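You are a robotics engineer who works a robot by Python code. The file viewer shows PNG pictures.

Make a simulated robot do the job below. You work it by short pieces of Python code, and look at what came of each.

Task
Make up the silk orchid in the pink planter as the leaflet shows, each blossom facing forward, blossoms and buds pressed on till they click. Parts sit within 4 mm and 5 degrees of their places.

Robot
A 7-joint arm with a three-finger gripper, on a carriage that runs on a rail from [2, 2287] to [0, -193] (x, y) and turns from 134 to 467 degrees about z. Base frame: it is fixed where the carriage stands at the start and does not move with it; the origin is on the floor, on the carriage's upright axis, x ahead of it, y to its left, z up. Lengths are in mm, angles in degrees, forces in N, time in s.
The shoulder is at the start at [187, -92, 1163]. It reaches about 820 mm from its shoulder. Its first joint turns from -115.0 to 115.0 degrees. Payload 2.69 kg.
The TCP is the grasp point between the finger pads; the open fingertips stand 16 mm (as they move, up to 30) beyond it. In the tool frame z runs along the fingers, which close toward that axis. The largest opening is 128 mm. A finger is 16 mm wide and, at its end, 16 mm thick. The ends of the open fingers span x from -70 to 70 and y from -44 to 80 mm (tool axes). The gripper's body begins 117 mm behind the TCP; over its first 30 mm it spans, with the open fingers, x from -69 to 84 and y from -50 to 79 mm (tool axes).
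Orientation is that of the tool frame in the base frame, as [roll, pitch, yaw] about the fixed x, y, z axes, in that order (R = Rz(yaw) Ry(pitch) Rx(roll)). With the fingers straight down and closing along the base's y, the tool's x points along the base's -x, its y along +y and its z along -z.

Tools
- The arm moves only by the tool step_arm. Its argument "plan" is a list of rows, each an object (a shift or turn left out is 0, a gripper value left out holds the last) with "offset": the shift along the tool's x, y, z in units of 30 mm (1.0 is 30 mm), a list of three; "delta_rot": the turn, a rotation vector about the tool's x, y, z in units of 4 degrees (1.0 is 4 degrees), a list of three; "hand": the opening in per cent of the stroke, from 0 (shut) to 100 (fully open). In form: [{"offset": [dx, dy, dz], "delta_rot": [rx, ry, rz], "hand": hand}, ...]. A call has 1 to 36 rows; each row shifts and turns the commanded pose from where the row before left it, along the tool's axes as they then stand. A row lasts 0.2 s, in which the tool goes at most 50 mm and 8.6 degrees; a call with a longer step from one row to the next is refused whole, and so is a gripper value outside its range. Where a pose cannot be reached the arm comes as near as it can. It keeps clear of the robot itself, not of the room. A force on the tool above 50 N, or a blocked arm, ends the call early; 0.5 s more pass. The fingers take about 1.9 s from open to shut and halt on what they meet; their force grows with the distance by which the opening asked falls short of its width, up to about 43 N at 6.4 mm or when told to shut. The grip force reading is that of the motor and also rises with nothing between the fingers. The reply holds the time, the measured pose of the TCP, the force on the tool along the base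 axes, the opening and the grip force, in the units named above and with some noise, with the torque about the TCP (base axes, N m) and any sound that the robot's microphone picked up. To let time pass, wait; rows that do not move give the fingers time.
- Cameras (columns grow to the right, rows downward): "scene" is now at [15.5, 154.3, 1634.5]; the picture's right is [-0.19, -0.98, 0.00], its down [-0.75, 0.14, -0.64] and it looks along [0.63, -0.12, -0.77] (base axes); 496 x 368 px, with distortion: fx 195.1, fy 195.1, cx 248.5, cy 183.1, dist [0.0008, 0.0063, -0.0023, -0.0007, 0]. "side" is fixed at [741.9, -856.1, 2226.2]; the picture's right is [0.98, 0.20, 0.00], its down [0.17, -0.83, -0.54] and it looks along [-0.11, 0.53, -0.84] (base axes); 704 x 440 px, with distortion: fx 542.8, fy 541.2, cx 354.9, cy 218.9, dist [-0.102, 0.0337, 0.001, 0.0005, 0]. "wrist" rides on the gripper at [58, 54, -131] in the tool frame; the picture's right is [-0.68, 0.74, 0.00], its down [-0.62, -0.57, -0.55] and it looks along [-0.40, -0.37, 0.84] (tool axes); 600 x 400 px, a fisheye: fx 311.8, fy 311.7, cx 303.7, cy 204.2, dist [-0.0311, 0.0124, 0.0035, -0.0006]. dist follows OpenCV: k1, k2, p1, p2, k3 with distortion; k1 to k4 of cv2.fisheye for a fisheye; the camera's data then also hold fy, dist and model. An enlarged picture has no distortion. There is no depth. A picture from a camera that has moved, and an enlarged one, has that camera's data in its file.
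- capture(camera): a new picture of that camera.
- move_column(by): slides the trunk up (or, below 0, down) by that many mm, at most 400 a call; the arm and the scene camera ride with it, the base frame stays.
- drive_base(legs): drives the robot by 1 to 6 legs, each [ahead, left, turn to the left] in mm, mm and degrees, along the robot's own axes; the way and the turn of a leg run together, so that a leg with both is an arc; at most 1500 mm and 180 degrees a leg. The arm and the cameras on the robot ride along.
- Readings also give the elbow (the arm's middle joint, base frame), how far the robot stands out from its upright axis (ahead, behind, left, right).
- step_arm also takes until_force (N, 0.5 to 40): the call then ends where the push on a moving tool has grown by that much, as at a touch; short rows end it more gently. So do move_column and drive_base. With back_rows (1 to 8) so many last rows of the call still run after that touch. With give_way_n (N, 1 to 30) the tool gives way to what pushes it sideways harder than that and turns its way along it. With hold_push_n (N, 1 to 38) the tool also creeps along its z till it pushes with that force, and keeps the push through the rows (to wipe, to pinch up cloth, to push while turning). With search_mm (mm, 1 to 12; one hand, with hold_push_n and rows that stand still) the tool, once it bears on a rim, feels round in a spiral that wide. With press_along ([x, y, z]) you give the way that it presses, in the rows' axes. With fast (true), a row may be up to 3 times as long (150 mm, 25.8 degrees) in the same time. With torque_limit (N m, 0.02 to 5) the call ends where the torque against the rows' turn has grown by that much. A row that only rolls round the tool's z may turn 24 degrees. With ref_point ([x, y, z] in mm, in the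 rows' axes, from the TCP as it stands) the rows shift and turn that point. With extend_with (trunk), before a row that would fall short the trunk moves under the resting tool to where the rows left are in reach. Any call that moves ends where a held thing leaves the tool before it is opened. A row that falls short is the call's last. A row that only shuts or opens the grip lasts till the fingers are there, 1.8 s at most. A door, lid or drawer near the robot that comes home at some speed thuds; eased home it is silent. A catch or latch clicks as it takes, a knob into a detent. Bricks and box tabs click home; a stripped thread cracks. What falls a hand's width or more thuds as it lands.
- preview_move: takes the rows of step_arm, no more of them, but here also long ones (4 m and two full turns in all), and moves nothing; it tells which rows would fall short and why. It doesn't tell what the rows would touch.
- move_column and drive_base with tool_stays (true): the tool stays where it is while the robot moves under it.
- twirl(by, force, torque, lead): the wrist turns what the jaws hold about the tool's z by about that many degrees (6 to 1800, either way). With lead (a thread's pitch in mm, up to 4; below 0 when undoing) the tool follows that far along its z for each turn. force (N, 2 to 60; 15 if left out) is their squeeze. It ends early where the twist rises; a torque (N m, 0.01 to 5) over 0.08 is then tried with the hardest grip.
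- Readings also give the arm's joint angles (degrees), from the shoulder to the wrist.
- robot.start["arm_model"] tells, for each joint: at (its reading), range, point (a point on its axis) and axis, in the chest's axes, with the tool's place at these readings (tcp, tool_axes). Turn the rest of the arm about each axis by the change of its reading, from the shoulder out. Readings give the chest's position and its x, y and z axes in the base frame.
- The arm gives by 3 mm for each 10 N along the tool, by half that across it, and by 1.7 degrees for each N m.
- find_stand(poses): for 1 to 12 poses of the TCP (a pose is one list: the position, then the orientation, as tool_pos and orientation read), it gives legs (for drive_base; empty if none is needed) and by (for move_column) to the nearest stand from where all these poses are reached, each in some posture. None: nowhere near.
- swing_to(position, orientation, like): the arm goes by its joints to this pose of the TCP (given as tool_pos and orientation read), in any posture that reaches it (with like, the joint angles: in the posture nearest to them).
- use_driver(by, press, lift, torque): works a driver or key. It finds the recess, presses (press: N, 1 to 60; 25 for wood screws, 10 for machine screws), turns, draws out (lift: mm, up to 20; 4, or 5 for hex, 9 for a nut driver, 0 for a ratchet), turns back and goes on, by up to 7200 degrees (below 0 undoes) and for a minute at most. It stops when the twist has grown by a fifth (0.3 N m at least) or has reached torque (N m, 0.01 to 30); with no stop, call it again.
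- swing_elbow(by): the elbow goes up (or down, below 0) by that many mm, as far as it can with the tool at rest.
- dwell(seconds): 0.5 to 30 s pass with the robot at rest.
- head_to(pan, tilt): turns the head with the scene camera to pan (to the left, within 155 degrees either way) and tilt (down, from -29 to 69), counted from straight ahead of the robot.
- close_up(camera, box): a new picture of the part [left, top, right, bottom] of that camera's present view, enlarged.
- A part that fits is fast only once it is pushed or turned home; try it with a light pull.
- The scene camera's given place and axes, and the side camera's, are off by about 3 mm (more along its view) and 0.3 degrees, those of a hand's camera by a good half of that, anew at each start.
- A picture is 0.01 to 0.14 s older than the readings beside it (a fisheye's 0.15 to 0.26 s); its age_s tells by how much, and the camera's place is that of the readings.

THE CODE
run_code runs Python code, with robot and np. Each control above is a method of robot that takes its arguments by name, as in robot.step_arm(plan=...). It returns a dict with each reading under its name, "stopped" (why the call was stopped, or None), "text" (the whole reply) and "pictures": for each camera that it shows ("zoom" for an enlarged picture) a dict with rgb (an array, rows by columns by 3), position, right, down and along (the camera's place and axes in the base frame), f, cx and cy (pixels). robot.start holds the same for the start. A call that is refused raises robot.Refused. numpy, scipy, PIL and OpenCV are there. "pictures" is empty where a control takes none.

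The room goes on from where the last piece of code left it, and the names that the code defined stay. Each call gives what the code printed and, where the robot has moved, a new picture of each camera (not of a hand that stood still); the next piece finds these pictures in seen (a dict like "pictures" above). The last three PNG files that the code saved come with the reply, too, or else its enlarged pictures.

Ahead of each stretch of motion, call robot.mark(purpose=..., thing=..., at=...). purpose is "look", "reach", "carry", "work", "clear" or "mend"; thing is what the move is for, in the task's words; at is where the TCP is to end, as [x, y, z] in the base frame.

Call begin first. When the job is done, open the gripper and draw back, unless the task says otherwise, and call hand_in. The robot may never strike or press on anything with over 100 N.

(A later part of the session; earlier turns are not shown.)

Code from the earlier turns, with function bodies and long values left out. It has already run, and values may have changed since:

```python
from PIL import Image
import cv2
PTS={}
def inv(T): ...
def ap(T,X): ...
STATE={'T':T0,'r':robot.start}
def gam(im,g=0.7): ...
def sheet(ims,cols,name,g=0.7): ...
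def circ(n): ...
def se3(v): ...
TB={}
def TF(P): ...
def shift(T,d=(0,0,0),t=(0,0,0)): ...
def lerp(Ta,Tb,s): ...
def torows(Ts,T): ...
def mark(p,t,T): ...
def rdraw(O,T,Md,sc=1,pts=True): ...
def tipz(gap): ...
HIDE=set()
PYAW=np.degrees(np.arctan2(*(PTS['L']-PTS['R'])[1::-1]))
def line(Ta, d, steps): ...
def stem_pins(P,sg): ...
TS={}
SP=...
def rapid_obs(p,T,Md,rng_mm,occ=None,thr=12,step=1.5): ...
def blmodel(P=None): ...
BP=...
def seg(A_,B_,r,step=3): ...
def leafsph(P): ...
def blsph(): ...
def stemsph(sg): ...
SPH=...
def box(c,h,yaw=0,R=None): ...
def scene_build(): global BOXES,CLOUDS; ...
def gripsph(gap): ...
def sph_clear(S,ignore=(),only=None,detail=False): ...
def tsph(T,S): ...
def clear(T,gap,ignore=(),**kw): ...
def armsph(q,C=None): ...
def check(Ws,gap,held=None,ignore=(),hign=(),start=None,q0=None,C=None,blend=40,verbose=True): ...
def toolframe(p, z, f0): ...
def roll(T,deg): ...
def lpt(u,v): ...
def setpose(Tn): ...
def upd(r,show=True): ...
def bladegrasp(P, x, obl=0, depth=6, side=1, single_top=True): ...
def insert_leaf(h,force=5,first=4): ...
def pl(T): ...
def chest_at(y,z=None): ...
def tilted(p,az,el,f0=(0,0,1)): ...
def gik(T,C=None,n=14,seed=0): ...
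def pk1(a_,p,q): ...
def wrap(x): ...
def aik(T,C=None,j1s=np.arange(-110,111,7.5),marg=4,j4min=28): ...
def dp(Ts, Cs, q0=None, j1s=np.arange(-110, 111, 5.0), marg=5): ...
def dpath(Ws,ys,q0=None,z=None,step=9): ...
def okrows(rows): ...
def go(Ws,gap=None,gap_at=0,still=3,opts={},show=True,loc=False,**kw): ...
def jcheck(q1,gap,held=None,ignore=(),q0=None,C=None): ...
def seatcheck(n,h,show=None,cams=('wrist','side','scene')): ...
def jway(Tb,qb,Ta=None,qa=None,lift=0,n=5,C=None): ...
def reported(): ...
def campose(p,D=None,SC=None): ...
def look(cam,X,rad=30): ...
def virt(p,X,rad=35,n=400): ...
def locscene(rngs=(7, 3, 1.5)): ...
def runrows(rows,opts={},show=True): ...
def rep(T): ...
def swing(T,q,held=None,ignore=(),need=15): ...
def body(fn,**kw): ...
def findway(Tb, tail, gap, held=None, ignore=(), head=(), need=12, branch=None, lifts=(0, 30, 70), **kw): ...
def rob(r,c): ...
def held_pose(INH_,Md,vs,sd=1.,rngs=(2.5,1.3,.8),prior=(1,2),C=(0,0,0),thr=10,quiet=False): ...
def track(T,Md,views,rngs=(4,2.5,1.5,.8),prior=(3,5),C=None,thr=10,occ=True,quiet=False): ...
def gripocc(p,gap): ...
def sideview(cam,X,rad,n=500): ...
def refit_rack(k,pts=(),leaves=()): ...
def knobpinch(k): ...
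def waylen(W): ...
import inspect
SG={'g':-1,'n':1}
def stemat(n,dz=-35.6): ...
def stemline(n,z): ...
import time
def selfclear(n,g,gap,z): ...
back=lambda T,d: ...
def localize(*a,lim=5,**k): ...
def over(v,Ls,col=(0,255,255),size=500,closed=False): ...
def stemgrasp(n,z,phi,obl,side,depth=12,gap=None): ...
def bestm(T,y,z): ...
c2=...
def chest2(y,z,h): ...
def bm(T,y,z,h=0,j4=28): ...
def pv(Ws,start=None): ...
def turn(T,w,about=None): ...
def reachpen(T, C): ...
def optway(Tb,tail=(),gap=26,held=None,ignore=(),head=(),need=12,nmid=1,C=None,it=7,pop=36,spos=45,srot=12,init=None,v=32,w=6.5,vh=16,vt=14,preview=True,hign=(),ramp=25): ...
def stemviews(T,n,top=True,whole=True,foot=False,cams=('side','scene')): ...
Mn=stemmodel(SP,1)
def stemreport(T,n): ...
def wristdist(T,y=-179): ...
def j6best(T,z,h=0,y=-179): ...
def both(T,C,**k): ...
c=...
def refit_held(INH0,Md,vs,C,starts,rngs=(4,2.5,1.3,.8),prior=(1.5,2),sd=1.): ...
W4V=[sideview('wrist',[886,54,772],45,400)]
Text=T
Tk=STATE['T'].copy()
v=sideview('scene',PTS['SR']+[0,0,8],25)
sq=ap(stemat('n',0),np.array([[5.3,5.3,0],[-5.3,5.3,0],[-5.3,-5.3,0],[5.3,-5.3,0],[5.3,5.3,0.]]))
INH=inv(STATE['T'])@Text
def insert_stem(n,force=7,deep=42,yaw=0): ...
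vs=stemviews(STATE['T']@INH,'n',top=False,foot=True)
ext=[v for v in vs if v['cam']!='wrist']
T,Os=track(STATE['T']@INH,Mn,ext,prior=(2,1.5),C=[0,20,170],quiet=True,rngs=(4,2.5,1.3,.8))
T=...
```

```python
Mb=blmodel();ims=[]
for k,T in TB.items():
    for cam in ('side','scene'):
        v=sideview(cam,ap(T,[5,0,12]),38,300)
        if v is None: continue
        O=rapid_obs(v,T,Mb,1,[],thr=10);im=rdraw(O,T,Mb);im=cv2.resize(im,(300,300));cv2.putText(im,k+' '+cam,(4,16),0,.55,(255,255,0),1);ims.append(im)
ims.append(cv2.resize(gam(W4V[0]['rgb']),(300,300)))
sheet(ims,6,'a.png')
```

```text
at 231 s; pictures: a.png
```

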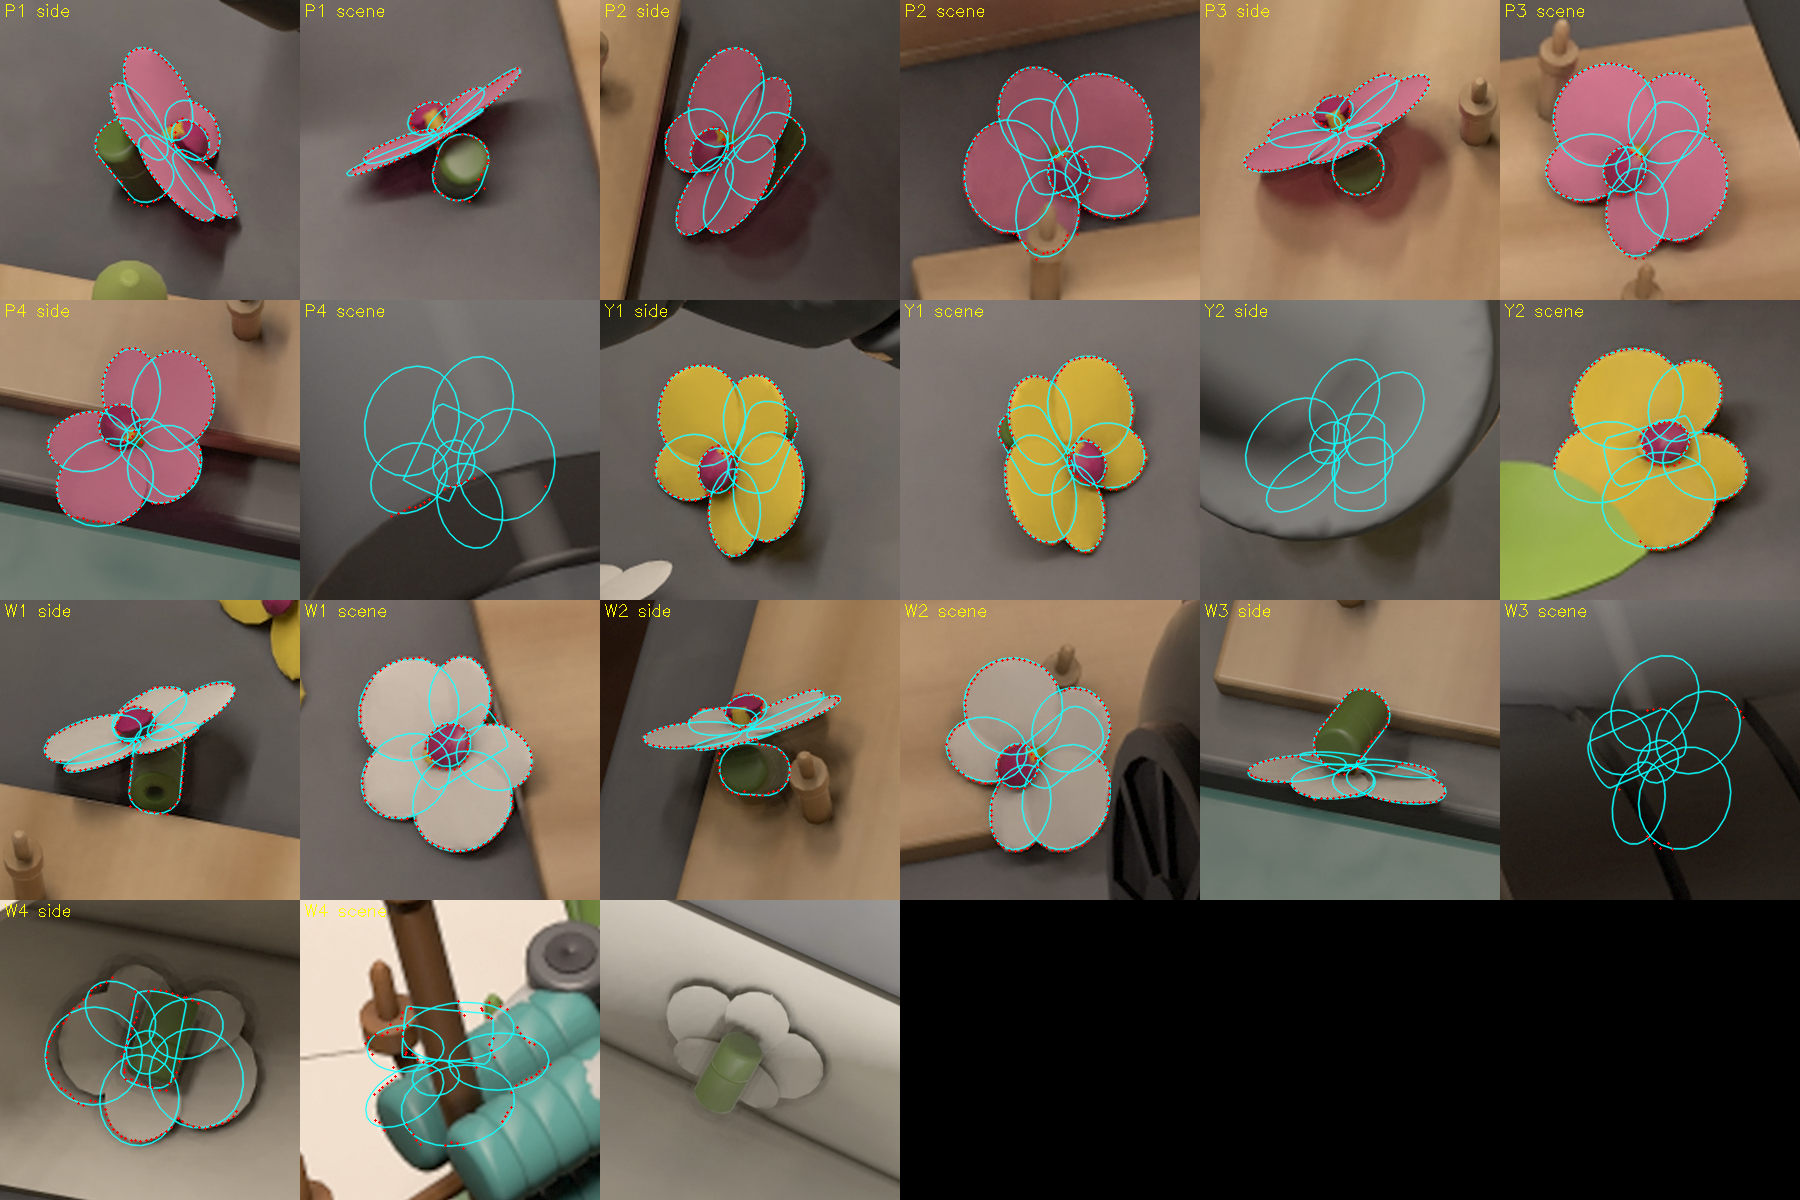

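```python
from scipy.optimize import fsolve
FL=TF(BP);print(np.round(FL,2))
RD={'R':22.,'xb':-2.5,'xf':1.}
def discpts(n=72):
    c,s=circ(n);return np.concatenate([ap(FL,np.stack([x+0*c,RD['R']*c,RD['R']*s],1)) for x in(RD['xb'],RD['xf'])])
FA=np.array([[np.cos(np.radians(a)),np.sin(np.radians(a))] for a in(90,210,330)])
def rimgrasp(de,psi,rl,dep=6,sign=1):
    # hand comes from the flower's normal (sign=-1: from behind), leaned by de toward psi (0 up, 90 the flower's +y); rl: single finger's place
    n,l,u=FL[:3,0],FL[:3,1],FL[:3,2];dirv=lambda a:np.cos(np.radians(a))*u+np.sin(np.radians(a))*l
    f=sign*n*np.cos(np.radians(de))+np.sin(np.radians(de))*dirv(psi);T=toolframe(FL[:3,3],-f,dirv(rl));P=ap(inv(T),discpts())
    x=np.array([0,0,RD['R']+8.])
    for _ in range(4):
        Cn=x[:2]+FA*x[2];d=np.linalg.norm(P[None,:,:2]-Cn[:,None],axis=2);i=d.argmin(1);nv=(Cn-P[i,:2])/d.min(1)[:,None];x=x-np.linalg.solve(np.c_[nv,(nv*FA).sum(1)],d.min(1)-8)
    gap=2*(x[2]-8);zc=P[i,2];return T@se3([x[0],x[1],zc.max()+dep-tipz(gap),0,0,0]),gap,zc.max()-zc.min()
def pinat(n,i,dz=0):
    T=TS[n]@se3([*stem_pins(SP,SG[n])[i],0,0,0]);z=T[:3,2];x=np.array([np.cos(np.radians(PYAW+90)),np.sin(np.radians(PYAW+90)),0]);x=x-z*(x@z);x/=np.linalg.norm(x)
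    N=np.eye(4);N[:3,:3]=np.array([x,np.cross(z,x),z]).T;N[:3,3]=T[:3,3]+z*dz;return N
TS['n']=turn(stemat('n',-36.2),[-.2,-1.1,-1.1],PTS['SR']-[0,0,18]);scene_build()
def with_placed(d):
    global TB
    keep=dict(TB)
    for k,(n,i) in d.items(): TB[k]=pinat(n,i)
    scene_build();TB=keep
def rimsearch(k,n,i,placed={},des=(0,10,20,28),sign=1,op=9,dep=6,need=1):
    cand=[]
    for de in des:
        for psi in (range(0,360,30) if de else [0]):
            for rl in range(0,120,10):
                g,gap,sp=rimgrasp(de,psi,rl,dep,sign);cand.append([de,psi,rl,g,gap])
    with_placed(placed);out=[]
    for de,psi,rl,g,gap in cand:
        G=TB[k]@g
        if ap(G,[0,0,-280])[0]>725: continue
        c1=min(clear(G,gap+op,(k,))[:2],clear(G,gap,(k,))[:2],clear(back(G,18),gap+op,(k,))[:2])
        if c1[0]<need: continue
        Pl=pinat(n,i)@g;c2=min(clear(Pl,gap+6,(k,))[:2],clear(shift(Pl,[0,0,15]),gap,(k,))[:2],clear(back(Pl,18),gap+6,(k,))[:2])
        if c2[0]<need or ap(Pl,[0,0,-280])[0]>725: continue
        out.append((round(min(c1[0],c2[0]),1),de,psi,rl,round(gap,1),round(c1[0],1),c1[1],round(c2[0],1),c2[1],g))
    scene_build();return sorted(out,key=lambda r:-r[0])
t0=time.time()
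for k,n,i in (('W1','g',1),('Y2','n',2),('P4','g',2),('P4','n',1),('P1','n',1),('P2','g',2),('P2','n',1),('P3','n',1),('Y1','n',2),('W2','g',1)):
    R=rimsearch(k,n,i,need=-2);print(k,n,i,len(R))
    for r in R[:5]: print('    ',*r[:-1],ap(pinat(n,i)@r[-1],[0,0,-280]).round())
print(time.time()-t0)
```

```text
[[ 0.96 -0.   -0.26  9.33]
 [ 0.    1.   -0.    0.  ]
 [ 0.26  0.    0.96 12.33]
 [ 0.    0.    0.    1.  ]]
W1 g 1 0
Y2 n 2 0
P4 g 2 3
     -0.1 10 180 0 44.1 0.8 teal -0.1 stem_g [ 706.  328. 1037.]
     -1.4 20 0 0 43.5 -0.9 teal -1.4 stem_g [ 700.  275. 1183.]
     -1.7 10 150 0 44.0 -1.7 teal 0.0 stem_g [ 680.  331. 1044.]
P4 n 1 8
     1.2 10 240 0 44.1 1.2 br 1.2 stem_n [ 639.  335. 1015.]
     0.8 10 180 0 44.1 0.8 teal 1.4 stem_n [596. 348. 988.]
     0.7 10 210 0 44.0 0.7 br 1.5 stem_n [621. 342. 996.]
     -1.4 10 240 10 44.1 -1.4 teal -0.7 stem_n [ 639.  334. 1015.]
     -1.5 10 210 10 44.0 -1.5 peg22 -0.4 stem_n [621. 341. 996.]
P1 n 1 0
P2 g 2 0
P2 n 1 0
P3 n 1 0
Y1 n 2 0
W2 g 1 2
     -1.7 10 120 110 44.1 -1.7 br -0.6 stem_g [ 701.  322. 1013.]
     -1.8 20 120 110 43.4 -1.8 br 1.0 stem_g [657. 321. 985.]
20.61022138595581
at 231 s; pictures: none, as the robot has not moved
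```

```python
def rimpinch(al,de,s=1,dep=9,k=2,R=None):
    # two fingers across the rim; al: turn of the pinch line in the flower's plane (0 = level); de: lean of the hand toward the line's 'up' side; s=1: third finger on that side
    R=R or RD['R'];n,l,u=FL[:3,0],FL[:3,1],FL[:3,2];up=np.cos(np.radians(al))*u+np.sin(np.radians(al))*l
    f=n*np.cos(np.radians(de))+up*np.sin(np.radians(de));y=s*(up*np.cos(np.radians(de))-n*np.sin(np.radians(de)));r=(R+8)/.866;gap=2*(r-8)
    c=ap(FL,[(RD['xb']+RD['xf'])/2,0,0]);return roll(toolframe(c+y*r/2+f*(tipz(gap)-dep),-f,y),120*k),gap
g,gap=rimpinch(0,0);print(ap(inv(g),FL[:3,3]),gap,ap(inv(knobpinch(2)),[0,0,0]))
def pinchsearch(k,n,i,placed={},als=range(0,360,15),des=range(-45,91,15),op=14,dep=8,need=1,ks=(2,)):
    with_placed(placed);out=[]
    for al in als:
      for de in des:
        for kk in ks:
            g,gap=rimpinch(al,de,1,dep,kk);G=TB[k]@g;Pl=pinat(n,i)@g
            if G[2,2]>-.2 or max(ap(G,[0,0,-280])[0],ap(Pl,[0,0,-280])[0])>725: continue
            c1=clear(G,gap+op,(k,))[:2]
            if c1[0]<need: continue
            c2=clear(Pl,gap+8,(k,))[:2]
            if c2[0]<need: continue
            c1=min(c1,clear(G,gap,(k,))[:2],clear(back(G,18),gap+op,(k,))[:2]);c2=min(c2,clear(shift(Pl,[0,0,15]),gap,(k,))[:2],clear(back(Pl,18),gap+8,(k,))[:2])
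            if min(c1[0],c2[0])>=need: out.append((round(min(c1[0],c2[0]),1),al,de,kk,round(c1[0],1),c1[1],round(c2[0],1),c2[1],g))
    scene_build();return sorted(out,key=lambda r:-r[0])
t0=time.time()
for k,n,i in (('W1','g',1),('W2','g',1),('Y2','n',2),('Y1','n',2),('P4','g',2),('P1','g',2),('P2','g',2),('P3','g',2),('P4','n',1),('P1','n',1),('P2','n',1),('P3','n',1)):
    R=pinchsearch(k,n,i,need=0,des=range(-75,76,15));print(k,n,i,len(R))
    for r in R[:4]: print('    ',*r[:-1],ap(TB[k]@r[-1],[0,0,-280]).round(),ap(pinat(n,i)@r[-1],[0,0,-280]).round())
print(time.time()-t0)
```

```text
[15.    8.66 20.06] 53.28406466512702 [ 5.8   3.35 12.  ]
W1 g 1 0
W2 g 1 1
     4.2 195 -45 2 4.2 br 6.3 stem_g [ 303. -234. 1066.] [ 677.  197. 1207.]
Y2 n 2 0
Y1 n 2 5
     4.6 0 45 2 7.7 table 4.6 stem_n [ 478. -112. 1080.] [ 603.  177. 1282.]
     1.2 0 60 2 1.2 table 9.4 stem_n [ 526.  -50. 1076.] [ 589.  103. 1307.]
     0.6 345 45 2 0.6 table 11.9 stem_n [ 429.  -80. 1074.] [ 661.  169. 1275.]
     0.2 195 -60 2 0.2 table 6.8 stem_n [ 553. -121. 1073.] [ 531.  150. 1289.]
P4 g 2 0
P1 g 2 3
     2.2 180 -60 2 2.2 table 8.1 stem_g [ 563.  -88. 1076.] [ 676.  125. 1298.]
     1.2 0 60 2 1.2 table 10.7 stem_g [ 531. -101. 1072.] [ 670.   92. 1307.]
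     0.7 180 -75 2 0.7 table 5.2 stem_g [ 492. -118. 1061.] [ 663.   48. 1313.]
P2 g 2 2
     4.9 15 15 2 4.9 table 8.8 stem_g [ 551. -231. 1024.] [ 677.  286. 1174.]
     3.3 15 0 2 3.3 br 7.9 stem_g [ 494. -238.  970.] [ 701.  315. 1105.]
P3 g 2 0
P4 n 1 0
P1 n 1 0
P2 n 1 0
P3 n 1 1
     0.4 150 -45 2 0.4 peg31 2.0 stem_n [ 647. -198. 1079.] [ 669.  204. 1190.]
2.9357736110687256
at 231 s; pictures: none, as the robot has not moved
```

```python
ALS=list(range(0,360,15));DES=list(range(-75,91,15))
def cmap(T,ign,op,dep=7,lift=False,maxx=728):
    M=np.zeros((len(DES),len(ALS)))
    for a,de in enumerate(DES):
        for b,al in enumerate(ALS):
            g,gap=rimpinch(al,de,1,dep,2);G=T@g
            if ap(G,[0,0,-280])[0]>maxx: M[a,b]=np.nan;continue
            c=min(clear(G,gap+op,ign)[0],clear(G,gap,ign)[0])
            if c>-3: c=min(c,clear(back(G,18),gap+op,ign)[0],clear(shift(G,[0,0,15]),gap,ign)[0] if lift else 99)
            M[a,b]=c
    return M
import PIL.ImageDraw as ID
def showmaps(D,name,cols=4):
    ims=[]
    for k,M in D.items():
        im=np.full((len(DES)*18+36,len(ALS)*18+34,3),255,np.uint8)
        for a in range(len(DES)):
            cv2.putText(im,str(DES[a]),(2,a*18+50),0,.35,(0,0,0),1)
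            for b in range(len(ALS)):
                v=M[a,b];col=(200,200,200) if np.isnan(v) else (255,150,150) if v<-1 else (255,230,120) if v<2 else (150,230,150);im[36+a*18:53+a*18,34+b*18:51+b*18]=col
                if v>-1: cv2.putText(im,str(int(min(v,99))),(35+b*18,49+a*18),0,.33,(0,0,0),1)
        for b in range(0,len(ALS),2): cv2.putText(im,str(ALS[b]),(32+b*18,32),0,.33,(0,0,0),1)
        cv2.putText(im,str(k),(4,14),0,.5,(0,0,200),1);ims.append(im)
    while len(ims)%cols: ims.append(ims[0]*0)
    Image.fromarray(np.vstack([np.hstack(ims[i:i+cols]) for i in range(0,len(ims),cols)])).save(name)
scene_build();D={k:cmap(TB[k],(k,),12) for k in ('P1','P2','P3','P4','Y1','Y2','W1','W2')}
for n in 'gn':
    for i in (1,2,3,4): D[n,i]=cmap(pinat(n,i),(),7,lift=True)
showmaps(D,'a.png')
```

```text
at 231 s; pictures: a.png
```

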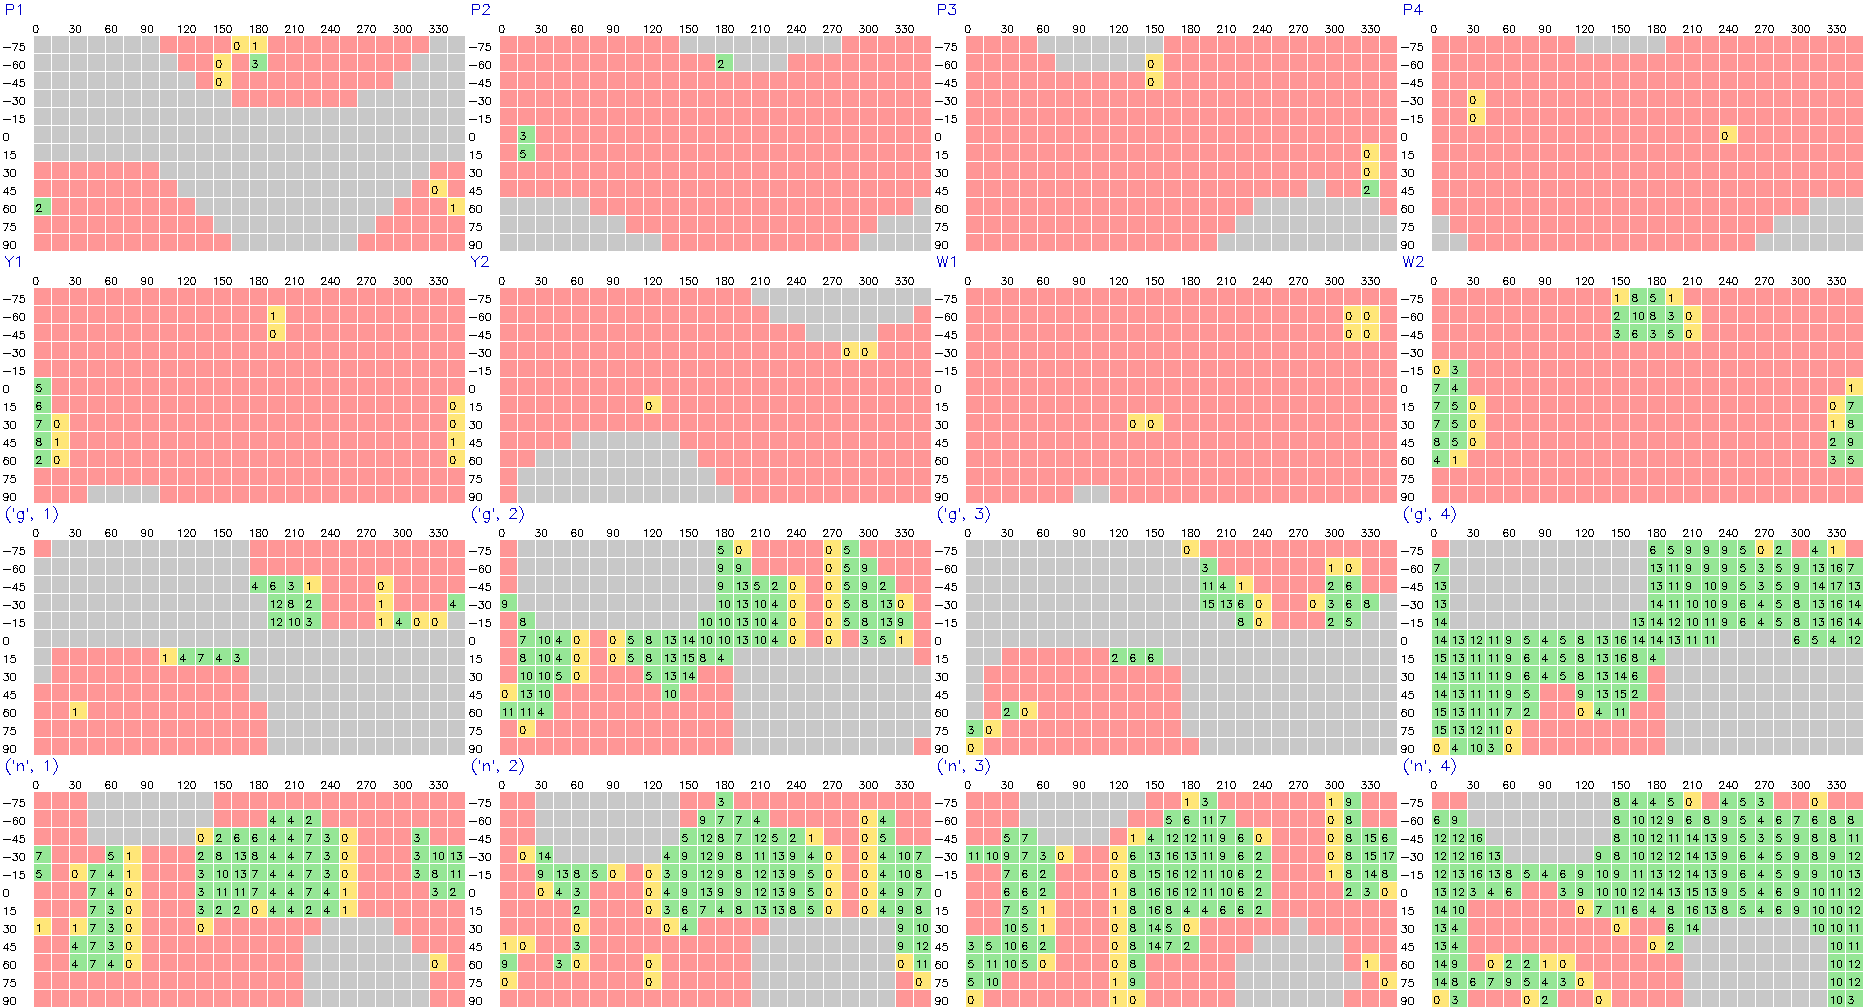

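```python
def objpts():
    c,s=circ(48);hub=np.concatenate([np.stack([BP['rh']*c,BP['rh']*s,z+0*c],1) for z in np.linspace(0,BP['Lh'],15)])
    g_=np.array([[y,z] for y in np.arange(-22,22.1,1.) for z in np.arange(-22,22.1,1.) if y*y+z*z<RD['R']**2])
    face=np.concatenate([ap(FL,np.c_[np.full(len(g_),x),g_]) for x in(RD['xb'],RD['xf'])]);return np.concatenate([hub,discpts(),face]),len(hub)
OBJ,NH=objpts()
def fingerdist(P,cxy,tp):
    d=P[:,:2]-cxy;rr=np.linalg.norm(d,axis=1)+1e-9;a=np.maximum(rr-3.8,0);b=np.maximum(P[:,2]-(tp-4.2),0);D=np.hypot(a,b);i=D.argmin()
    return D[i]-4.2,i,np.r_[d[i]/rr[i]*a[i],b[i]]/(D[i]+1e-9)
def closefit(T,x0):
    P=ap(inv(T),OBJ);x=np.array(x0,float)
    for _ in range(12):
        Cn=x[:2]+FA*x[2];o=[fingerdist(P,c,tipz(2*(x[2]-8))) for c in Cn];d=np.array([k[0] for k in o]);nv=-np.array([k[2][:2] for k in o]);J=np.c_[nv,(nv*FA).sum(1)]
        st=np.linalg.lstsq(J,d,rcond=.05)[0];x=x-st*min(1,2/(np.abs(st).max()+1e-9))
        if np.abs(d).max()<.05: break
    return T@se3([x[0],x[1],0,0,0,0]),2*(x[2]-8),d,[k[1] for k in o],np.array([k[2] for k in o])
def topgrasp(psi=0,over=0,tilt=0,rl=0):
    # from above in the flower's plane: one finger on the face, two astride the hub; fingertips 'over' above the flower's centre
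    n,l,u=FL[:3,0],FL[:3,1],FL[:3,2];f=np.cos(np.radians(psi))*u+np.sin(np.radians(psi))*l;f=f*np.cos(np.radians(tilt))+n*np.sin(np.radians(tilt))
    T=toolframe(FL[:3,3]-n*6.5+f*(28.7+over),-f,n);g,gap,d,ii,N=closefit(T,[0,0,16]);return roll(g,rl),gap,d,ii,N
def plategrasp(psi,s=1,over=8,off=0):
    n,l,u=FL[:3,0],FL[:3,1],FL[:3,2];f=np.cos(np.radians(psi))*u+np.sin(np.radians(psi))*l;r=(RD['xf']-RD['xb']+16)/1.5
    face=RD['xf'] if s>0 else RD['xb'];return toolframe(FL[:3,3]+n*(face+s*(8-r))+f*(28.3+over)+np.cross(n,f)*off,-f,s*n),2*(r-8)
def hubpinch(e,az=0,h=12,dep=5,k=2,s=-1):
    # two fingers on the hub from behind, e above level; s=-1: third finger below and behind
    b=-np.array([np.cos(np.radians(az)),np.sin(np.radians(az)),0]);z=np.array([0,0,1.]);f=b*np.cos(np.radians(e))+z*np.sin(np.radians(e));y=s*(z*np.cos(np.radians(e))-b*np.sin(np.radians(e)));r=(BP['rh']+8)/.866
    return roll(toolframe(z*h+y*r/2+f*(tipz(2*(r-8))-dep),-f,y),120*k),2*(r-8)
def selfgap(g,gap,which=(0,1,2),part=slice(None)):
    P=ap(inv(g),OBJ[part]);return [round(fingerdist(P,FA[j]*(gap/2+8),tipz(gap))[0],1) for j in which]
for over in (-4,0,4):
    for psi in (0,15,30): g,gap,d,ii,N=topgrasp(psi,over);print('top',psi,over,round(gap,1),d.round(1),OBJ[ii].round(1).tolist(),N.round(2).tolist())
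for psi in (45,60,90):
    for s in (1,-1): g,gap=plategrasp(psi,s,9);print('plate',psi,s,round(gap,1),selfgap(g,gap),selfgap(g,gap,part=slice(0,NH)))
for e in (0,20,40,60,70):
    g,gap=hubpinch(e,k=0);print('hub',e,round(gap,1),selfgap(g,gap),selfgap(g,gap,part=slice(NH,None)))
```

```text
top 0 -4 15.4 [-0.  0.  0.] [[4.5, 0.0, 33.8], [-2.5, -6.0, 9.3], [-2.5, 6.0, 9.3]] [[-0.0, -1.0, 0.0], [0.95, 0.3, 0.0], [-0.95, 0.3, 0.0]]
top 15 -4 16.6 [0. 0. 0.] [[7.1, 3.0, 24.2], [-3.9, -5.1, 21.7], [-2.5, 6.0, 6.2]] [[0.0, -1.0, 0.0], [0.77, 0.64, 0.0], [-0.91, 0.3, 0.3]]
top 30 -4 18.9 [ 0.  0. -0.] [[7.4, 6.0, 23.2], [-5.1, -3.9, 21.7], [-2.5, 6.0, 3.1]] [[0.0, -1.0, 0.0], [0.7, 0.71, 0.0], [-0.8, 0.4, 0.46]]
top 0 0 14.8 [-0.  0.  0.] [[4.5, 0.0, 33.8], [-2.5, -6.0, 12.4], [-2.5, 6.0, 12.4]] [[-0.0, -1.0, 0.0], [0.91, 0.34, 0.26], [-0.91, 0.34, 0.26]]
top 15 0 15.7 [ 0.  0. -0.] [[8.2, 1.0, 20.3], [-3.9, -5.1, 21.7], [-2.5, 6.0, 10.9]] [[0.0, -1.0, 0.0], [0.83, 0.56, 0.0], [-0.9, 0.37, 0.24]]
top 30 0 17.3 [0. 0. 0.] [[5.5, 8.0, 30.0], [-4.6, -4.6, 21.7], [-2.5, 6.0, 7.8]] [[-0.0, -1.0, 0.0], [0.77, 0.64, 0.0], [-0.76, 0.39, 0.52]]
top 0 4 14.2 [-0.  0.  0.] [[4.5, 0.0, 33.8], [-2.5, -6.0, 17.1], [-2.5, 6.0, 17.1]] [[-0.0, -1.0, 0.0], [0.88, 0.44, 0.16], [-0.88, 0.44, 0.16]]
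top 15 4 14.7 [-0. -0.  0.] [[5.3, 3.0, 30.9], [-3.2, -5.6, 21.7], [-2.5, 6.0, 15.5]] [[-0.0, -1.0, 0.0], [0.84, 0.55, 0.0], [-0.88, 0.43, 0.18]]
top 30 4 15.6 [ 0.  0. -0.] [[7.4, 2.0, 23.2], [-3.9, -5.1, 21.7], [-2.5, 6.0, 12.4]] [[-0.01, -1.0, 0.0], [0.84, 0.55, 0.0], [-0.72, 0.38, 0.58]]
plate 45 1 10.0 [np.float64(0.0), np.float64(-2.2), np.float64(0.0)] [np.float64(4.2), np.float64(-2.2), np.float64(4.2)]
plate 45 -1 10.0 [np.float64(-3.2), np.float64(0.0), np.float64(0.0)] [np.float64(-3.2), np.float64(10.6), np.float64(4.7)]
plate 60 1 10.0 [np.float64(0.0), np.float64(-2.0), np.float64(0.0)] [np.float64(5.9), np.float64(-2.0), np.float64(4.7)]
plate 60 -1 10.0 [np.float64(-0.5), np.float64(0.0), np.float64(0.0)] [np.float64(-0.5), np.float64(11.6), np.float64(4.9)]
plate 90 1 10.0 [np.float64(0.0), np.float64(0.0), np.float64(0.0)] [np.float64(8.9), np.float64(2.7), np.float64(2.7)]
plate 90 -1 10.0 [np.float64(0.0), np.float64(0.0), np.float64(0.0)] [np.float64(2.7), np.float64(11.1), np.float64(7.3)]
hub 0 17.4 [np.float64(5.0), np.float64(0.0), np.float64(0.0)] [np.float64(7.2), np.float64(0.6), np.float64(0.6)]
hub 20 17.4 [np.float64(3.6), np.float64(-0.4), np.float64(-0.4)] [np.float64(14.0), np.float64(-0.4), np.float64(-0.4)]
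hub 40 17.4 [np.float64(3.9), np.float64(-1.2), np.float64(-1.2)] [np.float64(19.4), np.float64(-1.2), np.float64(-1.2)]
hub 60 17.4 [np.float64(7.4), np.float64(-1.5), np.float64(-1.5)] [np.float64(22.7), np.float64(-1.5), np.float64(-1.5)]
hub 70 17.4 [np.float64(9.0), np.float64(-1.4), np.float64(-1.4)] [np.float64(23.5), np.float64(-1.4), np.float64(-1.4)]
at 231 s; pictures: none, as the robot has not moved
```

```python
FAM=[]
for al in range(0,360,5):
    for de in range(-80,81,10): g,gap=rimpinch(al,de,1,7,2);FAM.append((('rim2',al,de),g,gap,12,7))
for de in (0,10,20):
    for psi in (range(0,360,30) if de else [0]):
        for rl in range(0,120,10): g,gap,_=rimgrasp(de,psi,rl,6);FAM.append((('rim3',de,psi,rl),g,gap,9,6))
for psi in (-15,-8,0,8,15):
    for over in (-3,1):
        for tilt in (-6,0,6): g,gap,d,ii,N=topgrasp(psi,over,tilt);FAM.append((('top',psi,over,tilt),g,gap,10,7))
for psi in range(0,360,10):
    for s in (1,-1):
        g,gap=plategrasp(psi,s,9)
        if min(selfgap(g,gap))>-.6: FAM.append((('plate',psi,s),g,gap,10,7))
for e in range(-10,71,10):
    for az in (-8,0,8):
        for h in (11,15):
            for k in (2,): g,gap=hubpinch(e,az,h,5,k);FAM.append((('hub',e,az,h),g,gap,9,7))
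def pickc(T,f,ign,maxx=728):
    G=T@f[1]
    if G[2,2]>-.2 or ap(G,[0,0,-280])[0]>maxx: return -99,''
    c=clear(G,f[2]+f[3],ign)[:2]
    return c if c[0]<-2 else min(c,clear(G,f[2],ign)[:2],clear(back(G,18),f[2]+f[3],ign)[:2])
def placec(T,f,ign,maxx=728):
    G=T@f[1]
    if ap(G,[0,0,-280])[0]>maxx: return -99,''
    c=clear(G,f[2]+f[4],ign)[:2]
    return c if c[0]<-2 else min(c,clear(shift(G,[0,0,14]),f[2],ign)[:2],clear(back(G,18),f[2]+f[4],ign)[:2])
t0=time.time();scene_build();PK={}
for k in TB:
    PK[k]={j:c for j,f in enumerate(FAM) if (c:=pickc(TB[k],f,(k,)))[0]>-1}
    print(k,{fam:(len(v:=[c[0] for j,c in PK[k].items() if FAM[j][0][0]==fam]),round(max(v,default=-9),1)) for fam in('rim2','rim3','top','plate','hub')})
print(len(FAM),time.time()-t0)
COL={('g',1):'W',('g',2):'P',('g',3):'W',('g',4):'Y',('g',5):'P',('n',1):'P',('n',2):'Y',('n',3):'P',('n',4):'W',('n',5):'W'}
def placed_scene(pins,gone=()):
    scene_build()
    for k in gone: CLOUDS.pop(k,None)
    for n,i in pins: v=tsph(pinat(n,i),SPH['bl']);CLOUDS[n+str(i)]=(v,v[:,:3].mean(0),35)
PAIR={}
for (n,i),col in COL.items():
    placed_scene([p for p in COL if p[1]<i]);
    for k in TB:
        if k[0]!=col: continue
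        o=[(round(min(c[0],c2[0]),1),FAM[j][0],round(c[0],1),c[1],round(c2[0],1),c2[1],j) for j,c in PK[k].items() if (c2:=placec(pinat(n,i),FAM[j],()))[0]>-1];o.sort(key=lambda r:-r[0]);PAIR[k,n,i]=o
        for fam in('rim2','rim3','top','plate','hub'):
            v=[r for r in o if r[1][0]==fam]
            if v: print(n,i,k,len(v),*v[0][:-1])
scene_build()
```

```text
P1 {'rim2': (29, np.float64(3.2)), 'rim3': (0, -9), 'top': (14, np.float64(4.1)), 'plate': (0, -9), 'hub': (0, -9)}
P2 {'rim2': (16, np.float64(5.3)), 'rim3': (0, -9), 'top': (0, -9), 'plate': (0, -9), 'hub': (0, -9)}
P3 {'rim2': (26, np.float64(2.4)), 'rim3': (0, -9), 'top': (6, np.float64(3.2)), 'plate': (0, -9), 'hub': (0, -9)}
P4 {'rim2': (17, np.float64(3.1)), 'rim3': (11, np.float64(1.2)), 'top': (0, -9), 'plate': (0, -9), 'hub': (0, -9)}
Y1 {'rim2': (62, np.float64(9.0)), 'rim3': (0, -9), 'top': (0, -9), 'plate': (0, -9), 'hub': (0, -9)}
Y2 {'rim2': (22, np.float64(5.7)), 'rim3': (0, -9), 'top': (0, -9), 'plate': (0, -9), 'hub': (0, -9)}
W1 {'rim2': (32, np.float64(2.7)), 'rim3': (0, -9), 'top': (0, -9), 'plate': (3, np.float64(2.8)), 'hub': (0, -9)}
W2 {'rim2': (166, np.float64(10.8)), 'rim3': (22, np.float64(3.9)), 'top': (0, -9), 'plate': (1, np.float64(4.2)), 'hub': (0, -9)}
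W3 {'rim2': (0, -9), 'rim3': (0, -9), 'top': (0, -9), 'plate': (0, -9), 'hub': (31, np.float64(9.0))}
W4 {'rim2': (0, -9), 'rim3': (0, -9), 'top': (0, -9), 'plate': (0, -9), 'hub': (0, -9)}
1638 12.851390361785889
g 1 W1 3 0.7 ('rim2', 145, 10) 0.7 br 5.8 stem_g
g 1 W2 15 4.1 ('rim2', 190, -50) 6.3 peg01 4.1 stem_g
g 1 W3 4 0.6 ('hub', 30, 8, 15) 0.6 peg02 2.7 stem_g
g 2 P1 13 3.2 ('rim2', 180, -60) 3.2 table 9.1 stem_g
g 2 P2 15 5.3 ('rim2', 15, 10) 5.3 br 8.3 stem_g
g 2 P3 1 0.6 ('rim2', 335, 0) 0.6 U1 0.6 stem_g
g 2 P4 8 2.2 ('rim2', 25, -10) 2.2 teal 12.8 stem_g
g 2 P4 2 0.7 ('rim3', 10, 180, 0) 0.8 teal 0.7 stem_g
g 3 W1 5 2.7 ('rim2', 320, -40) 2.7 table 8.0 stem_g
g 3 W2 13 2.1 ('rim2', 180, -70) 6.4 peg01 2.1 g2
g 3 W3 2 0.6 ('hub', 30, 8, 15) 0.6 peg02 2.6 stem_g
g 4 Y1 53 9.0 ('rim2', 0, 50) 9.0 table 15.0 stem_g
g 4 Y2 22 5.7 ('rim2', 290, -40) 5.7 table 6.4 stem_g
g 5 P1 4 1.4 ('rim2', 180, -80) 1.4 table 1.7 g4
n 1 P1 5 1.0 ('rim2', 355, 20) 1.0 stem_g 2.9 stem_n
n 1 P2 1 -0.6 ('rim2', 5, 10) -0.6 br 0.5 stem_n
n 1 P3 7 1.0 ('rim2', 335, 60) 1.0 peg31 1.7 stem_n
n 1 P4 6 -0.2 ('rim2', 230, 0) -0.2 table 6.4 stem_n
n 1 P4 3 1.2 ('rim3', 10, 240, 0) 1.2 br 1.2 stem_n
n 2 Y1 41 9.0 ('rim2', 0, 50) 9.0 table 9.3 stem_n
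n 2 Y2 6 1.3 ('rim2', 305, -40) 1.3 table 1.7 stem_n
n 3 P1 16 2.6 ('rim2', 180, -60) 3.2 table 2.6 n2
n 3 P2 6 2.1 ('rim2', 180, -60) 2.1 table 2.6 n2
n 3 P3 6 1.0 ('rim2', 335, 60) 1.0 peg31 1.0 stem_n
n 3 P4 13 3.1 ('rim2', 25, -20) 3.1 table 6.1 stem_n
n 4 W1 19 2.7 ('rim2', 320, -40) 2.7 table 8.5 stem_n
n 4 W2 154 10.8 ('rim2', 350, 50) 10.8 peg01 12.7 stem_n
n 4 W2 22 3.9 ('rim3', 20, 0, 0) 3.9 table 15.5 n3
n 4 W3 7 3.1 ('hub', 40, 8, 15) 4.8 peg02 3.1 stem_n
n 5 W1 32 2.7 ('rim2', 320, -40) 2.7 table 5.6 n4
n 5 W2 150 6.1 ('rim2', 190, -50) 6.3 peg01 6.1 n4
n 5 W2 22 3.9 ('rim3', 20, 0, 0) 3.9 table 4.5 n4
n 5 W2 1 4.2 ('plate', 60, -1) 4.2 br 6.6 stem_n
n 5 W3 5 0.2 ('hub', 20, -8, 15) 2.3 br 0.2 stem_n
at 231 s; pictures: none, as the robot has not moved
```

```python
def rimpinch(al,de,ga=0,dep=7,k=2):
    R=RD['R'];n,l,u=FL[:3,0],FL[:3,1],FL[:3,2];up=np.cos(np.radians(al))*u+np.sin(np.radians(al))*l
    f=n*np.cos(np.radians(de))+up*np.sin(np.radians(de));y=up*np.cos(np.radians(de))-n*np.sin(np.radians(de));f=f*np.cos(np.radians(ga))+np.cross(y,f)*np.sin(np.radians(ga))
    r=(R*np.cos(np.radians(ga))+8)/.866;gap=2*(r-8);c=ap(FL,[(RD['xb']+RD['xf'])/2,0,0])
    return roll(toolframe(c+y*r/2+f*(tipz(gap)-dep-R*abs(np.sin(np.radians(ga)))),-f,y),120*k),gap
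def level_al(T):
    F=T@FL;return np.degrees(np.arctan2(F[2,1],F[2,2]))
print({k:round(level_al(T)) for k,T in TB.items()})
def picks(k,gone=(),op=12,dep=7,need=.5,maxx=730):
    scene_build()
    for j in gone: CLOUDS.pop(j,None)
    a0=level_al(TB[k]);out=[]
    for s in (0,180):
        for da in range(-24,25,4):
            for de in range(-10,91,8):
                for ga in (-10,-5,0,5,10):
                    al=round(a0+s+da)%360;d=de if s==0 else -de;g,gap=rimpinch(al,d,ga,dep);f=(('rim2',al,d,ga),g,gap,op,7);c=pickc(TB[k],f,(k,),maxx)
                    if c[0]>need: out.append((f,c))
    return out
t0=time.time();PK={k:picks(k) for k in ('P1','P2','P3','P4','Y1','Y2','W1','W2')};print({k:len(v) for k,v in PK.items()},time.time()-t0)
def pair(k,n,i,pins,top=3,maxx=730,show=True):
    placed_scene(pins);o=[(round(min(c[0],c2[0]),1),f,c,c2) for f,c in PK[k] if (c2:=placec(pinat(n,i),f,(),maxx))[0]>0];o.sort(key=lambda r:-r[0]);scene_build()
    if show:
        print(k,n,i,'with',[a+str(b) for a,b in pins],len(o))
        for m,f,c,c2 in o[:top]: print('     ',m,f[0][1:],round(c[0],1),c[1],round(c2[0],1),c2[1],ap(TB[k]@f[1],[0,0,-280]).round(),ap(pinat(n,i)@f[1],[0,0,-280]).round())
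    return o
LOW=[('g',1),('g',2),('n',1),('n',2)]
for n,i in LOW:
    for k in PK:
        if k[0]==COL[n,i]:
            pair(k,n,i,[p for p in LOW if p!=(n,i)],2)
            if i==1: pair(k,n,i,[],2)
```

```text
{'P1': -11, 'P2': 14, 'P3': -14, 'P4': -30, 'Y1': 0, 'Y2': 111, 'W1': 156, 'W2': -14, 'W3': 9, 'W4': 0}
{'P1': 48, 'P2': 43, 'P3': 80, 'P4': 0, 'Y1': 227, 'Y2': 47, 'W1': 31, 'W2': 750} 25.142385005950928
W1 g 1 with ['g2', 'n1', 'n2'] 0
W1 g 1 with [] 2
      1.4 (144, 14, 0) 1.4 br 6.0 stem_g [ 389.  -21. 1045.] [694. 327. 966.]
      0.9 (144, 6, 0) 0.9 br 6.1 stem_g [ 361.    2. 1023.] [ 718.  324. 1000.]
W2 g 1 with ['g2', 'n1', 'n2'] 31
      3.9 (6, -10, 5) 5.7 table 3.9 g2 [298. -29. 932.] [ 724.  321. 1001.]
      3.7 (2, -10, 5) 3.7 peg00 4.6 stem_g [296. -31. 933.] [ 722.  321. 1003.]
W2 g 1 with [] 74
      5.7 (6, -10, 5) 5.7 table 6.1 stem_g [298. -29. 932.] [ 724.  321. 1001.]
      5.0 (190, -46, 0) 5.0 br 6.4 stem_g [ 319. -236. 1074.] [ 692.  190. 1214.]
P1 g 2 with ['g1', 'n1', 'n2'] 23
      3.6 (177, -54, 0) 3.6 br 5.4 n2 [ 597.  -87. 1079.] [ 693.  152. 1287.]
      2.8 (177, -62, 0) 2.8 br 5.4 n2 [ 558. -104. 1078.] [ 688.  113. 1301.]
P2 g 2 with ['g1', 'n1', 'n2'] 40
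      5.2 (14, 14, 0) 5.2 br 7.7 n2 [ 546. -230. 1022.] [ 680.  289. 1170.]
      4.5 (18, 6, -5) 4.5 table 9.1 stem_g [ 514. -211.  994.] [ 713.  298. 1139.]
P3 g 2 with ['g1', 'n1', 'n2'] 0
P4 g 2 with ['g1', 'n1', 'n2'] 0
P1 n 1 with ['g1', 'g2', 'n2'] 1
      1.7 (353, 22, 0) 1.7 br 3.0 stem_n [ 721.  -48. 1045.] [ 596.  276. 1157.]
P1 n 1 with [] 9
      2.2 (173, -54, -5) 2.2 table 2.5 stem_n [ 592.  -79. 1076.] [ 562.  172. 1236.]
      1.7 (353, 22, 0) 1.7 br 3.0 stem_n [ 721.  -48. 1045.] [ 596.  276. 1157.]
P2 n 1 with ['g1', 'g2', 'n2'] 0
P2 n 1 with [] 0
P3 n 1 with ['g1', 'g2', 'n2'] 2
      0.8 (146, -46, 0) 0.8 br 1.8 stem_n [ 660. -190. 1078.] [ 683.  200. 1186.]
      0.3 (150, -46, 0) 0.9 peg31 0.3 n2 [ 652. -201. 1081.] [ 670.  200. 1193.]
P3 n 1 with [] 2
      0.9 (150, -46, 0) 0.9 peg31 2.1 stem_n [ 652. -201. 1081.] [ 670.  200. 1193.]
      0.8 (146, -46, 0) 0.8 br 1.8 stem_n [ 660. -190. 1078.] [ 683.  200. 1186.]
P4 n 1 with ['g1', 'g2', 'n2'] 0
P4 n 1 with [] 0
Y1 n 2 with ['g1', 'g2', 'n1'] 131
      5.8 (352, 46, 5) 6.3 table 5.8 g2 [ 477. -104. 1079.] [ 607.  170. 1284.]
      5.7 (352, 54, 5) 5.8 table 5.7 g2 [ 500.  -69. 1079.] [ 604.  131. 1299.]
Y2 n 2 with ['g1', 'g2', 'n1'] 4
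      0.9 (303, -38, 0) 2.2 table 0.9 stem_n [ 694. -134. 1077.] [488. 330. 983.]
      0.9 (307, -30, 0) 0.9 table 2.3 stem_n [ 652. -124. 1072.] [ 526.  341. 1001.]
at 231 s; pictures: none, as the robot has not moved
```

```python
def picks(k,gone=(),op=12,dep=7,need=.5,maxx=733,full=False):
    scene_build()
    for j in gone: CLOUDS.pop(j,None)
    a0=level_al(TB[k]);out=[]
    it=[(al,de) for al in range(0,360,5) for de in range(-60,61,10)] if full else [(round(a0+s+da)%360,de if s==0 else -de) for s in(0,180) for da in range(-24,25,4) for de in range(-10,91,8)]
    for al,d in it:
        for ga in (-10,-5,0,5,10):
            g,gap=rimpinch(al,d,ga,dep);f=(('rim2',al,d,ga),g,gap,op,7);c=pickc(TB[k],f,(k,),maxx)
            if c[0]>need: out.append((f,c))
    return out
PK['P4']=picks('P4',full=True);PK['W1']=picks('W1',gone=('Y1','W2'),full=True);print(len(PK['P4']),len(PK['W1']))
for k in ('P1','P2','P3','P4'): pair(k,'g',5,LOW+[('g',3)],2,734);pair(k,'n',3,LOW,2,734)
pair('P4','g',2,[('g',1),('n',1)]);pair('P4','g',2,[('g',1),('n',1),('n',2)]);pair('P4','n',1,[])
pair('W1','g',3,LOW);pair('W1','g',1,[]);pair('Y2','g',4,LOW+[('g',3),('g',5)]);_=pair('Y2','g',4,LOW+[('g',3)])
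```

```text
26 23
P1 g 5 with ['g1', 'g2', 'n1', 'n2', 'g3'] 3
      1.8 (181, -70, 0) 1.8 table 11.5 stem_g [ 513. -103. 1069.] [ 731.   62. 1406.]
      1.0 (181, -78, 0) 1.0 table 7.8 stem_g [ 476. -120. 1056.] [ 724.   21. 1409.]
P1 n 3 with ['g1', 'g2', 'n1', 'n2'] 24
      2.5 (181, -62, 0) 2.5 table 3.0 n2 [ 551.  -87. 1076.] [ 530.  139. 1324.]
      2.0 (181, -54, 0) 2.0 c 3.0 n2 [ 591.  -72. 1077.] [ 537.  178. 1310.]
P2 g 5 with ['g1', 'g2', 'n1', 'n2', 'g3'] 4
      3.0 (10, 14, 5) 3.0 br 7.3 stem_g [ 551. -249. 1021.] [ 729.  278. 1261.]
      2.4 (14, 14, 5) 2.4 table 3.5 stem_g [ 551. -256. 1020.] [ 723.  279. 1258.]
P2 n 3 with ['g1', 'g2', 'n1', 'n2'] 8
      1.4 (22, 22, 0) 1.4 sr 2.5 stem_n [ 583. -243. 1044.] [ 514.  293. 1220.]
      1.3 (26, 6, -10) 1.5 table 1.3 stem_n [ 520. -192.  997.] [ 594.  311. 1174.]
P3 g 5 with ['g1', 'g2', 'n1', 'n2', 'g3'] 0
P3 n 3 with ['g1', 'g2', 'n1', 'n2'] 8
      1.1 (146, -46, -5) 1.9 peg21 1.1 n2 [ 645. -211. 1082.] [ 640.  202. 1270.]
      0.8 (146, -46, -10) 0.8 br 0.9 n2 [ 630. -233. 1084.] [ 616.  199. 1279.]
P4 g 5 with ['g1', 'g2', 'n1', 'n2', 'g3'] 0
P4 n 3 with ['g1', 'g2', 'n1', 'n2'] 19
      3.4 (25, -20, -5) 3.4 table 5.1 stem_n [ 422. -297. 1021.] [ 635.  335. 1045.]
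      3.1 (25, -20, 0) 3.1 table 6.1 stem_n [ 400. -309. 1013.] [ 614.  345. 1034.]
P4 g 2 with ['g1', 'n1'] 5
      2.2 (25, -10, 0) 2.2 teal 12.8 stem_g [ 418. -353. 1037.] [ 721.  324. 1057.]
      1.9 (25, -20, 5) 1.9 teal 13.7 stem_g [ 383. -324. 1000.] [718. 326. 998.]
      1.0 (25, -20, 10) 1.0 teal 14.2 stem_g [ 367. -339.  985.] [694. 328. 989.]
P4 g 2 with ['g1', 'n1', 'n2'] 5
      2.2 (25, -10, 0) 2.2 teal 10.6 n2 [ 418. -353. 1037.] [ 721.  324. 1057.]
      1.9 (25, -20, 5) 1.9 teal 10.5 n2 [ 383. -324. 1000.] [718. 326. 998.]
      1.0 (25, -20, 10) 1.0 teal 10.7 n2 [ 367. -339.  985.] [694. 328. 989.]
P4 n 1 with [] 4
      1.1 (35, -20, -10) 1.1 table 2.0 stem_n [ 459. -286. 1037.] [682. 315. 999.]
      0.6 (235, 0, 5) 0.6 table 1.1 stem_n [ 457. -365. 1058.] [ 621.  328. 1051.]
      0.4 (30, -20, -5) 1.2 table 0.4 B [ 428. -295. 1025.] [660. 329. 978.]
W1 g 3 with ['g1', 'g2', 'n1', 'n2'] 4
      2.7 (320, -40, 0) 2.7 table 8.0 stem_g [ 471.  -76. 1074.] [644. 308. 964.]
      1.9 (325, -40, 0) 2.2 br 1.9 B [ 461.  -87. 1076.] [656. 308. 954.]
      1.2 (315, -40, -5) 1.2 br 7.2 stem_g [ 465.  -85. 1074.] [652. 306. 957.]
W1 g 1 with [] 1
      0.7 (145, 10, 0) 0.7 br 5.8 stem_g [ 374.  -10. 1035.] [707. 326. 982.]
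Y2 g 4 with ['g1', 'g2', 'n1', 'n2', 'g3', 'g5'] 42
      6.1 (291, -38, 0) 6.1 table 6.6 stem_g [ 707. -100. 1079.] [ 547.  312. 1094.]
      5.0 (295, -38, 0) 5.0 table 7.6 stem_g [ 703. -112. 1079.] [ 552.  314. 1083.]
      4.8 (287, -38, 0) 4.8 table 5.7 stem_g [ 710.  -88. 1079.] [ 543.  310. 1105.]
Y2 g 4 with ['g1', 'g2', 'n1', 'n2', 'g3'] 42
      6.1 (291, -38, 0) 6.1 table 6.6 stem_g [ 707. -100. 1079.] [ 547.  312. 1094.]
      5.0 (295, -38, 0) 5.0 table 7.6 stem_g [ 703. -112. 1079.] [ 552.  314. 1083.]
      4.8 (287, -38, 0) 4.8 table 5.7 stem_g [ 710.  -88. 1079.] [ 543.  310. 1105.]
at 231 s; pictures: none, as the robot has not moved
```

```python
def bb(T,y,z):
    S=aik(T,chest_at(y,z),j1s=np.arange(-110,111,5.));return [next(((round(m),q.round().astype(int).tolist()) for m,q in S if q[5]*sg>0),None) for sg in(1,-1)]
for kk in (2,1,0):
    g,gap=rimpinch(190,-46,0,7,kk);f=(0,g,gap,12,7);print('k',kk,pickc(TB['W2'],f,('W2',)),placec(pinat('g',1),f,()))
    G=TB['W2']@g;Pl=pinat('g',1)@g
    for y in (-180,60): print('   pick',y,bb(G,y,1158))
    for y,z in ((20,1158),(80,1158),(80,1230),(140,1200)): print('   place',y,z,bb(Pl,y,z))
print(STATE['r']['joint angles'])
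```

```text
k 2 (np.float64(5.020556489879227), 'br') (np.float64(6.43925801842602), 'stem_g')
   pick -180 [(21, [-70, 114, 52, 126, 133, 22, 42]), (21, [-70, 114, 52, 126, -36, -22, -127])]
   pick 60 [(42, [-20, 92, 57, 105, 56, 24, 92]), (42, [-20, 92, 57, 105, -112, -24, -76])]
   place 20 1158 [(25, [-15, -1, 62, 49, -58, 93, -109]), None]
   place 80 1158 [(34, [-10, 0, 58, 58, -56, 85, -108]), None]
   place 80 1230 [(36, [-10, 0, 65, 60, -55, 75, -99]), None]
   place 140 1200 [(40, [-5, 0, 60, 64, -55, 73, -103]), None]
k 1 (np.float64(5.020556489879227), 'br') (np.float64(6.439258018426031), 'stem_g')
   pick -180 [(21, [-70, 114, 52, 126, 133, 22, -78]), (21, [-70, 114, 52, 126, -36, -22, 113])]
   pick 60 [(42, [-20, 92, 57, 105, 56, 24, -28]), (30, [-5, 76, 54, 117, -87, -21, 138])]
   place 20 1158 [(25, [-15, -1, 62, 49, -58, 93, 131]), None]
   place 80 1158 [(34, [-10, 0, 58, 58, -56, 85, 132]), None]
   place 80 1230 [(34, [-20, 13, 66, 58, -55, 74, 138]), None]
   place 140 1200 [(38, [-15, 13, 61, 62, -55, 72, 134]), None]
k 0 (np.float64(5.020556489879227), 'br') (np.float64(6.439258018426013), 'stem_g')
   pick -180 [(16, [-65, 110, 52, 130, 136, 24, 156]), (21, [-70, 114, 52, 126, -36, -22, -7])]
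   pick 60 [(34, [-30, 101, 60, 96, 43, 28, -135]), (42, [-20, 92, 57, 105, -112, -24, 44])]
   place 20 1158 [(25, [-15, -1, 62, 49, -58, 93, 11]), None]
   place 80 1158 [(34, [-10, 0, 58, 58, -56, 85, 12]), None]
   place 80 1230 [(36, [-10, 0, 65, 60, -55, 75, 21]), None]
   place 140 1200 [(40, [-5, 0, 60, 64, -55, 73, 17]), None]
[15.9, -15.2, 80.3, 42.8, -40.6, -159.5, -67.8]
at 231 s; pictures: none, as the robot has not moved
```

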